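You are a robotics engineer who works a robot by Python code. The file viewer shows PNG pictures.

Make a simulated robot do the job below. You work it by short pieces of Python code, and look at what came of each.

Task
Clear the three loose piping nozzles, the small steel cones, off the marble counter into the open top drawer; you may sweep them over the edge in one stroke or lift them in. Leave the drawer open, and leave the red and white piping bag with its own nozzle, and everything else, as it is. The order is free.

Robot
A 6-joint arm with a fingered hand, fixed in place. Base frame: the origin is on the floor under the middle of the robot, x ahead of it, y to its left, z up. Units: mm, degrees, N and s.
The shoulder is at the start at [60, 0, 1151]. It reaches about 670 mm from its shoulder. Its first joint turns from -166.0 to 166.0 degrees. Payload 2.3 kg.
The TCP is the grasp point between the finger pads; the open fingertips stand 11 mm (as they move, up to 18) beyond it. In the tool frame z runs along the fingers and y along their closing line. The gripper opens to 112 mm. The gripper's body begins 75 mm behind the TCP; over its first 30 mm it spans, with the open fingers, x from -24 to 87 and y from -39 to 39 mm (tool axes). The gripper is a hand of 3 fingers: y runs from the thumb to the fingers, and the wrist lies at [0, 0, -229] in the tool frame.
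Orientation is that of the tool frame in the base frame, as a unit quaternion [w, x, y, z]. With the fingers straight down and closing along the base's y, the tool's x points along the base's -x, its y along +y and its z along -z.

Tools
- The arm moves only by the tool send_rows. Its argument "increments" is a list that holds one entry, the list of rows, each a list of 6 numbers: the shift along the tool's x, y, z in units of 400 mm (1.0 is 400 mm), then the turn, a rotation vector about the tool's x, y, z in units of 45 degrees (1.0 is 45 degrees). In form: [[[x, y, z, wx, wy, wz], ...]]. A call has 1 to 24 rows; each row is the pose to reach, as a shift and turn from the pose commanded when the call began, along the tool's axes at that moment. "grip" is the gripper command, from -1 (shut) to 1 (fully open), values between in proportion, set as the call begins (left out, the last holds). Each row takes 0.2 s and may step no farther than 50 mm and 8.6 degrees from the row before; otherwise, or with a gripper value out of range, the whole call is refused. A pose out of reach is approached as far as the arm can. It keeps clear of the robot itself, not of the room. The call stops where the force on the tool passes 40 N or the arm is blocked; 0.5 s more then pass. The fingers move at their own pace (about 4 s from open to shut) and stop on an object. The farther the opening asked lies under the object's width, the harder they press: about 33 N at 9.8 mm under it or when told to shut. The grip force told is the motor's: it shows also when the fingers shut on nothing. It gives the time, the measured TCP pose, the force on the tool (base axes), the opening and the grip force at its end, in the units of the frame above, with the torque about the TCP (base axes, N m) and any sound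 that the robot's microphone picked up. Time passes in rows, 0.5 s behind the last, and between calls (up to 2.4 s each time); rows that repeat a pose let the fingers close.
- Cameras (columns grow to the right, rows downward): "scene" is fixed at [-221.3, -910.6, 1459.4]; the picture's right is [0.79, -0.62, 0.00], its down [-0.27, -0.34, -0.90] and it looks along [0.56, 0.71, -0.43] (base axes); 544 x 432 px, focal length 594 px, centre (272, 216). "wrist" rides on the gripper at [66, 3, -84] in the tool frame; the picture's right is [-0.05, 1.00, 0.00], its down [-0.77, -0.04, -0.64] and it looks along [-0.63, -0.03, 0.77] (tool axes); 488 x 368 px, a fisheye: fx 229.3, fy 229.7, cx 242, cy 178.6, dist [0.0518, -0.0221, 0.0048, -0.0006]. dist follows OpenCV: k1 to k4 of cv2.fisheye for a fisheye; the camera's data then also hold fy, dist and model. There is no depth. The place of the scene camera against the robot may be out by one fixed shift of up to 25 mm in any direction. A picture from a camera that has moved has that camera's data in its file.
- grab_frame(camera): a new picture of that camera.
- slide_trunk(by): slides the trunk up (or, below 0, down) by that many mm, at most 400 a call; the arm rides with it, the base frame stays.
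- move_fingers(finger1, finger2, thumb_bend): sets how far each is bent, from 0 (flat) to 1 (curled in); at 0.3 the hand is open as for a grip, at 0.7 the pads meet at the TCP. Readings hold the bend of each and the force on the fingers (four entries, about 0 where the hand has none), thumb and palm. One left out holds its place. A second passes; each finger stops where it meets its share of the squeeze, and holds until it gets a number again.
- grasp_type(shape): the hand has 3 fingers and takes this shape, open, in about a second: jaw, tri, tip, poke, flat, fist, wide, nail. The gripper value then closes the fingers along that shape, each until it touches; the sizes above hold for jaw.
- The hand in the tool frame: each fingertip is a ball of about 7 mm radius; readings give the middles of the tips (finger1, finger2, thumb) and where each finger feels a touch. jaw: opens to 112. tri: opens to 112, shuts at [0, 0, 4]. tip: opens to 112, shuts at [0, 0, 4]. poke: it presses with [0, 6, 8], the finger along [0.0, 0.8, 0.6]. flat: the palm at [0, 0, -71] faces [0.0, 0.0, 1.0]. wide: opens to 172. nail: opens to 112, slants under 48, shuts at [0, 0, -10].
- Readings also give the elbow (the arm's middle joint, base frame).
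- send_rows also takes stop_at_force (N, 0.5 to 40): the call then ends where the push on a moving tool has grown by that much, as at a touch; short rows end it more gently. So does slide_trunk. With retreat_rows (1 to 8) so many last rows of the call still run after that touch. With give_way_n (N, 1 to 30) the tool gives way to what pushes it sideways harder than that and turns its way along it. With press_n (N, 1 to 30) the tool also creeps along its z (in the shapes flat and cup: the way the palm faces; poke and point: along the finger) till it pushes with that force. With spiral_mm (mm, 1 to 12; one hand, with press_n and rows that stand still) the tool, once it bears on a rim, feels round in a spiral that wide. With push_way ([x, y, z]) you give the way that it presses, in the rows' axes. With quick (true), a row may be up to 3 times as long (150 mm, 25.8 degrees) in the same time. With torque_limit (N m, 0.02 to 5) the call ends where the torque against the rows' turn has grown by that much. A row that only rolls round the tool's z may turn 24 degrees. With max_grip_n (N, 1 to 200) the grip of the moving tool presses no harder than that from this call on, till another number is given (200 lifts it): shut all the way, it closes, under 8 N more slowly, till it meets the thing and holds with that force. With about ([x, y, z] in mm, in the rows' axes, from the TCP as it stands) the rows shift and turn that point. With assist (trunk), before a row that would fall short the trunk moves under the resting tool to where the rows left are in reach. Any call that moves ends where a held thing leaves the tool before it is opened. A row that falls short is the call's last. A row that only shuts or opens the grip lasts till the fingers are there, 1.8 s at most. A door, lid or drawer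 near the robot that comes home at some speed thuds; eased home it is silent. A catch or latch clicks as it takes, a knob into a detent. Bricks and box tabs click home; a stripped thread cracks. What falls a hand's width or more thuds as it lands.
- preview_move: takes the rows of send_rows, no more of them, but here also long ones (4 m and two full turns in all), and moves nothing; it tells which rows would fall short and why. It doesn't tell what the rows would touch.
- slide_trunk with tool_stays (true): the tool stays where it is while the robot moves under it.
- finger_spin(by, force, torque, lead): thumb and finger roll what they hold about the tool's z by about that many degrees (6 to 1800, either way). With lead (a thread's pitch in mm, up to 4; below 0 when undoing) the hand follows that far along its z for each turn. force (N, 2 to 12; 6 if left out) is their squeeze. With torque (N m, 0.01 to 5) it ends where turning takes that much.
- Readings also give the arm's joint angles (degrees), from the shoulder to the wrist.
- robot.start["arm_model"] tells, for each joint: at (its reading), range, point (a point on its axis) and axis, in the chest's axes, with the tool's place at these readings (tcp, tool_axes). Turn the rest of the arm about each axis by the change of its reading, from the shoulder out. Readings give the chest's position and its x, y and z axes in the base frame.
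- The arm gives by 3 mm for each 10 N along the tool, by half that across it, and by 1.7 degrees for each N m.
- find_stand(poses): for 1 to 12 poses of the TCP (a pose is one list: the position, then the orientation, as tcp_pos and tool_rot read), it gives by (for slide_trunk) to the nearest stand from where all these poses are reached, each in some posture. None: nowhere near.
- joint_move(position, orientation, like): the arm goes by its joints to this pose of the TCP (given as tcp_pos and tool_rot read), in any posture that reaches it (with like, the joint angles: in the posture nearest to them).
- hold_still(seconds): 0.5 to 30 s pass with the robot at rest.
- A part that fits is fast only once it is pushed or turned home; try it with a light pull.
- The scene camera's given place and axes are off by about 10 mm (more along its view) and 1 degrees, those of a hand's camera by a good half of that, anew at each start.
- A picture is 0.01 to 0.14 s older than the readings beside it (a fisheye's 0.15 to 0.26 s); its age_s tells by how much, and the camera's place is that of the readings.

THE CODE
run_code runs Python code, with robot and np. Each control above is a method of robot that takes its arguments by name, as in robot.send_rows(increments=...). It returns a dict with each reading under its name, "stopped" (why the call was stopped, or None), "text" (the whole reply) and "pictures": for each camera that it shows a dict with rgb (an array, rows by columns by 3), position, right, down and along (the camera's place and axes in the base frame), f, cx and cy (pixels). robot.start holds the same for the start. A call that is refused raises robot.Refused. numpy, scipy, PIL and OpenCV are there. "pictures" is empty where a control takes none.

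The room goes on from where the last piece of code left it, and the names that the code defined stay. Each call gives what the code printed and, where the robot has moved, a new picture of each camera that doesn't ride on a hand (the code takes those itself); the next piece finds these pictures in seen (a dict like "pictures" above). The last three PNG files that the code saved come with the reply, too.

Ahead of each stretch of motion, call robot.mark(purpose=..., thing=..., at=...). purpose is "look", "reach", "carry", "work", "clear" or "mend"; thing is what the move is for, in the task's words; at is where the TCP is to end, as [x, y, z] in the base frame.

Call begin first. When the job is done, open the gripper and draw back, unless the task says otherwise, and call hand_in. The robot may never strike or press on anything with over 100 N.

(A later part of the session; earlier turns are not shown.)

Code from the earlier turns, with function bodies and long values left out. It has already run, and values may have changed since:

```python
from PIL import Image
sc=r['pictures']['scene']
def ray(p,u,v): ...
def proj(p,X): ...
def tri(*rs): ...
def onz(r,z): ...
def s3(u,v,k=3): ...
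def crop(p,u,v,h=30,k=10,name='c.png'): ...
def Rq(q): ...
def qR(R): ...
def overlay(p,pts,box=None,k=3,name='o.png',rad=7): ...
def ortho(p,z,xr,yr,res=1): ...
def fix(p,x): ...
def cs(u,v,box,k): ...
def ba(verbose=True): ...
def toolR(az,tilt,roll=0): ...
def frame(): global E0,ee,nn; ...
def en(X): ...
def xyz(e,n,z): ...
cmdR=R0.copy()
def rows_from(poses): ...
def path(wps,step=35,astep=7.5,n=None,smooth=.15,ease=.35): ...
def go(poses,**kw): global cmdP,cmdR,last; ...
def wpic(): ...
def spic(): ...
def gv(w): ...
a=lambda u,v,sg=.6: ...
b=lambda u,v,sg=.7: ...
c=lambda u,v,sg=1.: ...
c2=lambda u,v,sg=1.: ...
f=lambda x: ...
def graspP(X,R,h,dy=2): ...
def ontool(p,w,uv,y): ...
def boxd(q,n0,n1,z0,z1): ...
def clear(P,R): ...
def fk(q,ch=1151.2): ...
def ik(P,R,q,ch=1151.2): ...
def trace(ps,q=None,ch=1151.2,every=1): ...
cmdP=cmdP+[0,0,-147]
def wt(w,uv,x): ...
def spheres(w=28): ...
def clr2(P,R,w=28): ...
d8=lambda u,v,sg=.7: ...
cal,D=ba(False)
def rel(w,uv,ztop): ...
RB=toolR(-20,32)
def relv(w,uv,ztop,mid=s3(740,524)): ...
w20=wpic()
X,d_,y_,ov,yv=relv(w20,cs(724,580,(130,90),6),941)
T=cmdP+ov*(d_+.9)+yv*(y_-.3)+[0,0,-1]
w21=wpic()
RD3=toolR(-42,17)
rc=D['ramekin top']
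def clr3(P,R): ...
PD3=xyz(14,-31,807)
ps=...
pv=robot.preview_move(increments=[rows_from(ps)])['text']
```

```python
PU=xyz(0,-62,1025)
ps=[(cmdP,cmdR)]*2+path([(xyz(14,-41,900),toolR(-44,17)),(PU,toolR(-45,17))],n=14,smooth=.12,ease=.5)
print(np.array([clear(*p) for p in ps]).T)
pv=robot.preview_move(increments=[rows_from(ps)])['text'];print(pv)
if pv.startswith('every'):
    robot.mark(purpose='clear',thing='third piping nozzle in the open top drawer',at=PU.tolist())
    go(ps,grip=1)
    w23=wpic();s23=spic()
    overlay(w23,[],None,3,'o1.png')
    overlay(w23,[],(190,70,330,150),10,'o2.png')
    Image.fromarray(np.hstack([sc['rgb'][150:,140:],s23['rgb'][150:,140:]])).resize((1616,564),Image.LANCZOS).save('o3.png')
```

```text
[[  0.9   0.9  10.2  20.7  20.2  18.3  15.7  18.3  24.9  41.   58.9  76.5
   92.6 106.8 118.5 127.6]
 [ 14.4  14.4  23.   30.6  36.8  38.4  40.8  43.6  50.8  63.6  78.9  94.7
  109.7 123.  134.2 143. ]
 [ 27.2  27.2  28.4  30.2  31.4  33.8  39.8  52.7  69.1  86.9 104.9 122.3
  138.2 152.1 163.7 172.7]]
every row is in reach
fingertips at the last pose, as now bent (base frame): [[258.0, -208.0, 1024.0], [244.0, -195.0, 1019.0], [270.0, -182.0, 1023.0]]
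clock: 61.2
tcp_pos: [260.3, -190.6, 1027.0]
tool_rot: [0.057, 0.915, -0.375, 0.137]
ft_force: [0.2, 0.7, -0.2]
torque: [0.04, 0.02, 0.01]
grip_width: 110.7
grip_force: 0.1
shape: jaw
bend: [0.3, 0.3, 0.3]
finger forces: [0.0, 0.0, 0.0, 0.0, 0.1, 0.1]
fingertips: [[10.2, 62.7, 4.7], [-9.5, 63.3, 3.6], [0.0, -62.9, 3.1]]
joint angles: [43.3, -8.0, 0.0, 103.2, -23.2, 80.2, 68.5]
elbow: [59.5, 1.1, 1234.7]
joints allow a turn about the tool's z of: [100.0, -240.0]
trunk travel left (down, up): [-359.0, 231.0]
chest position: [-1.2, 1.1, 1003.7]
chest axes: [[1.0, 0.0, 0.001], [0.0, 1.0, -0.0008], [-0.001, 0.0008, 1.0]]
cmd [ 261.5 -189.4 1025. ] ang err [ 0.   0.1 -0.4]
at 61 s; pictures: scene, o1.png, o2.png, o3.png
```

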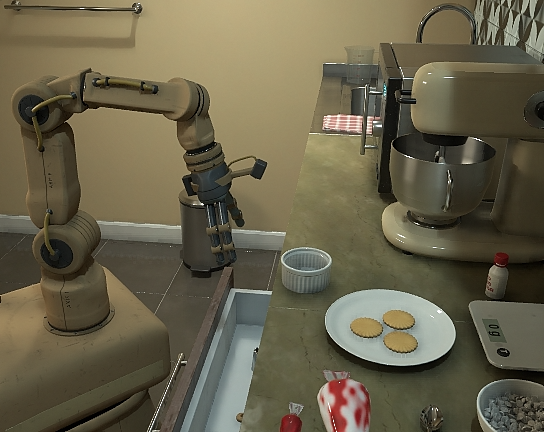

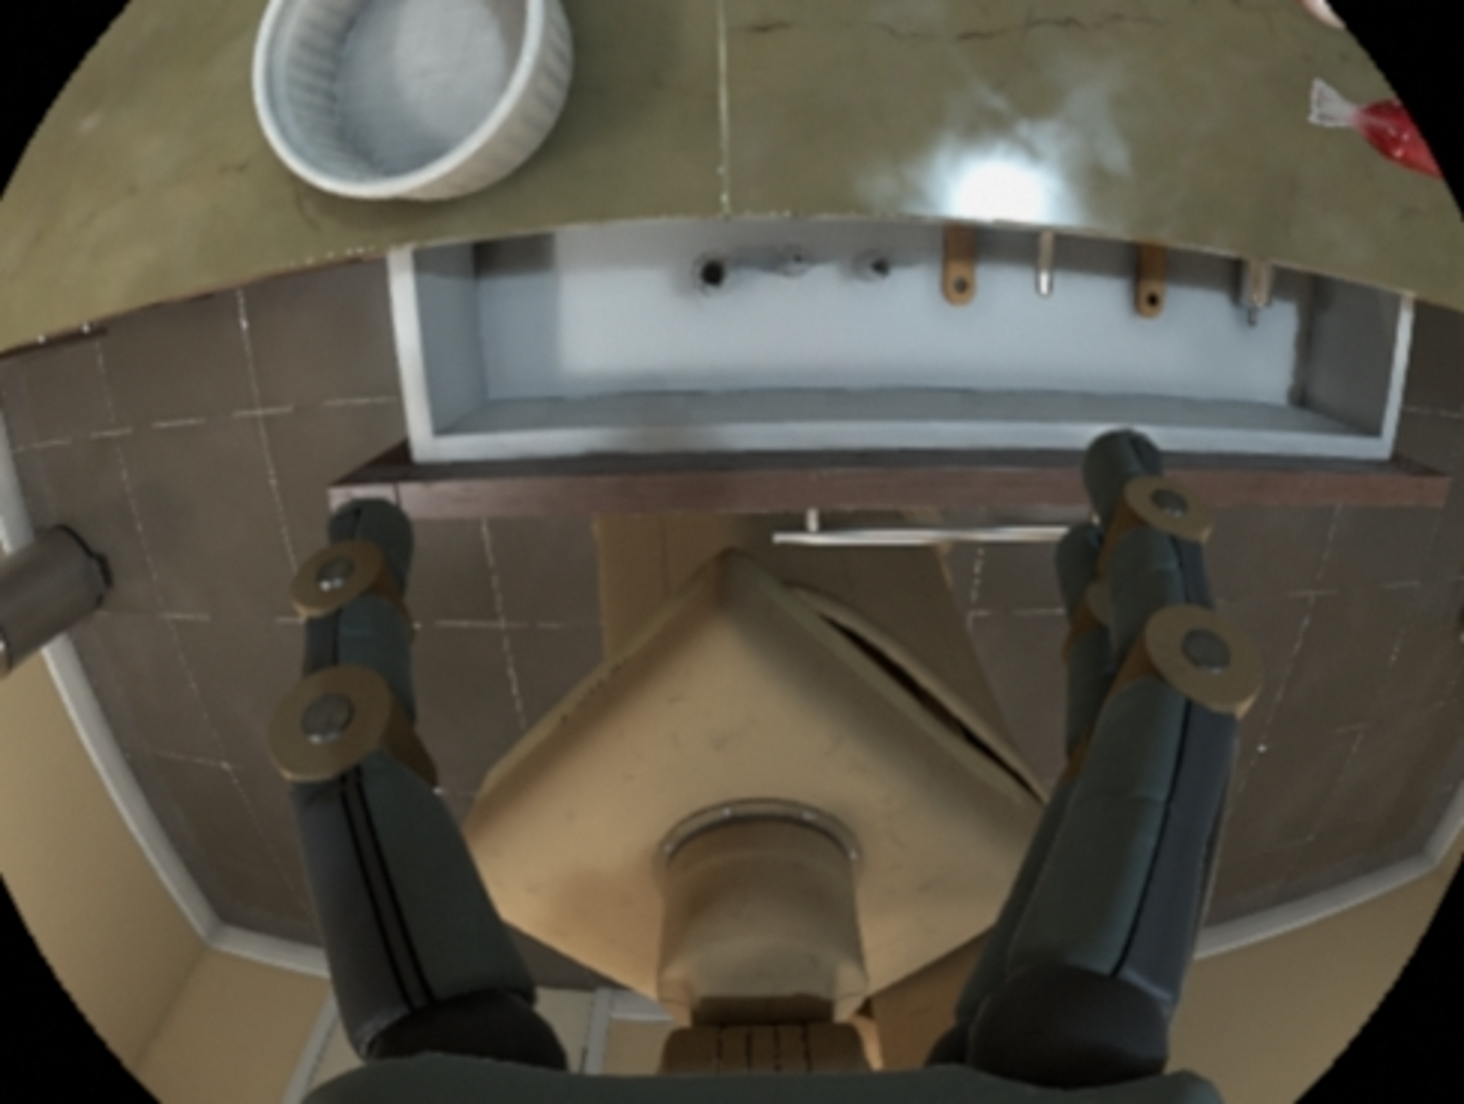

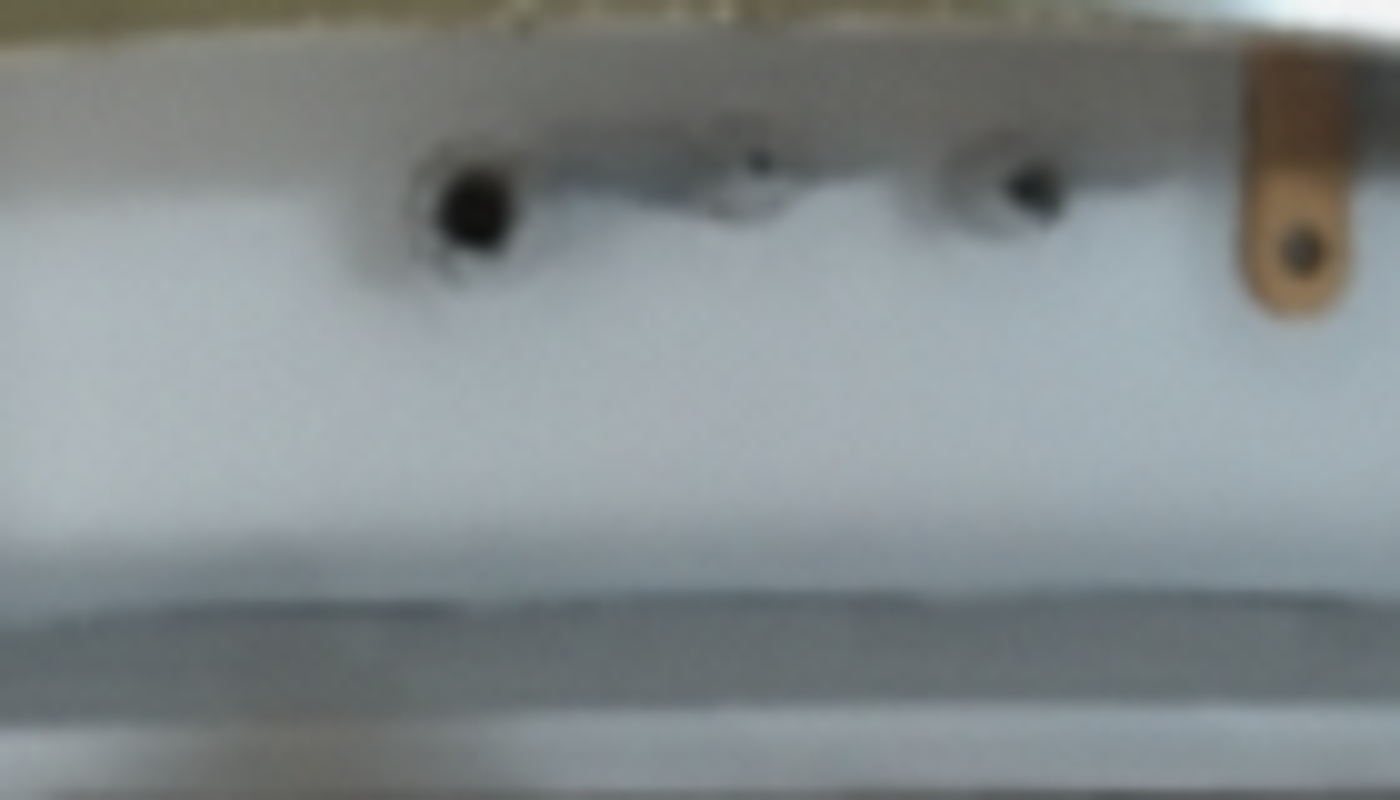

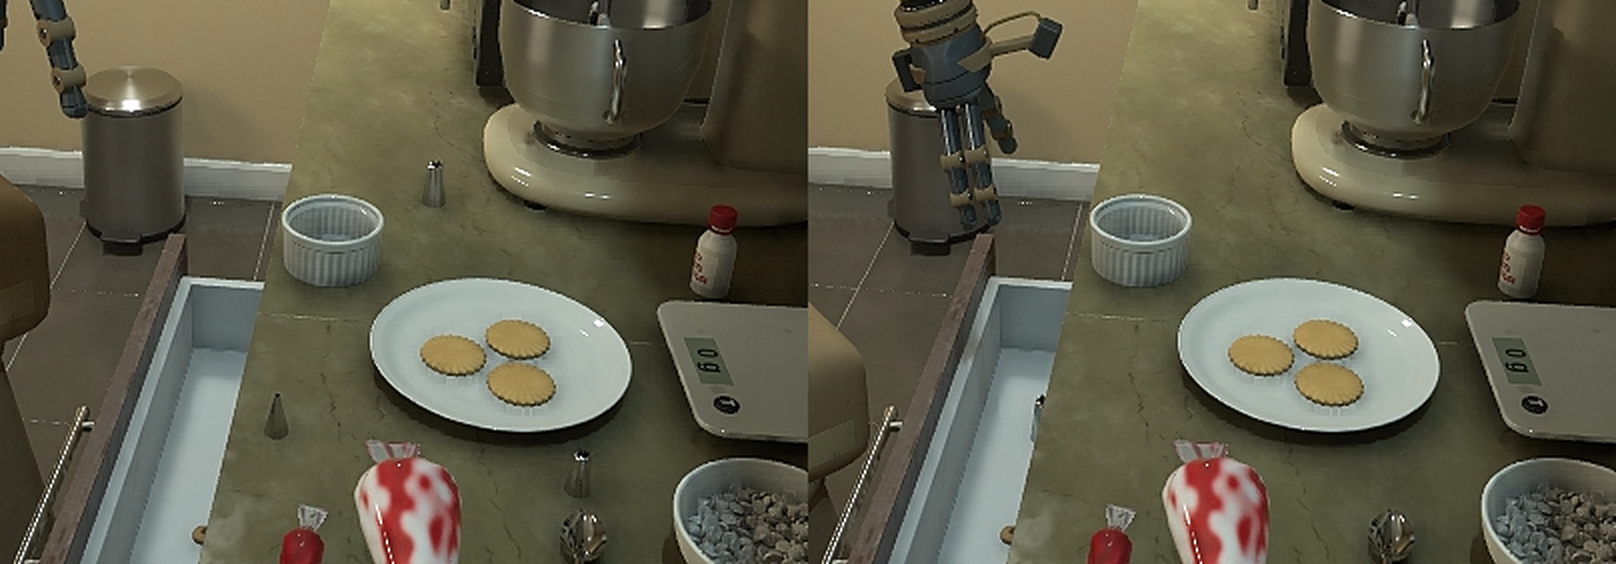

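Request:
hand_in()

```text
Handed in.
```

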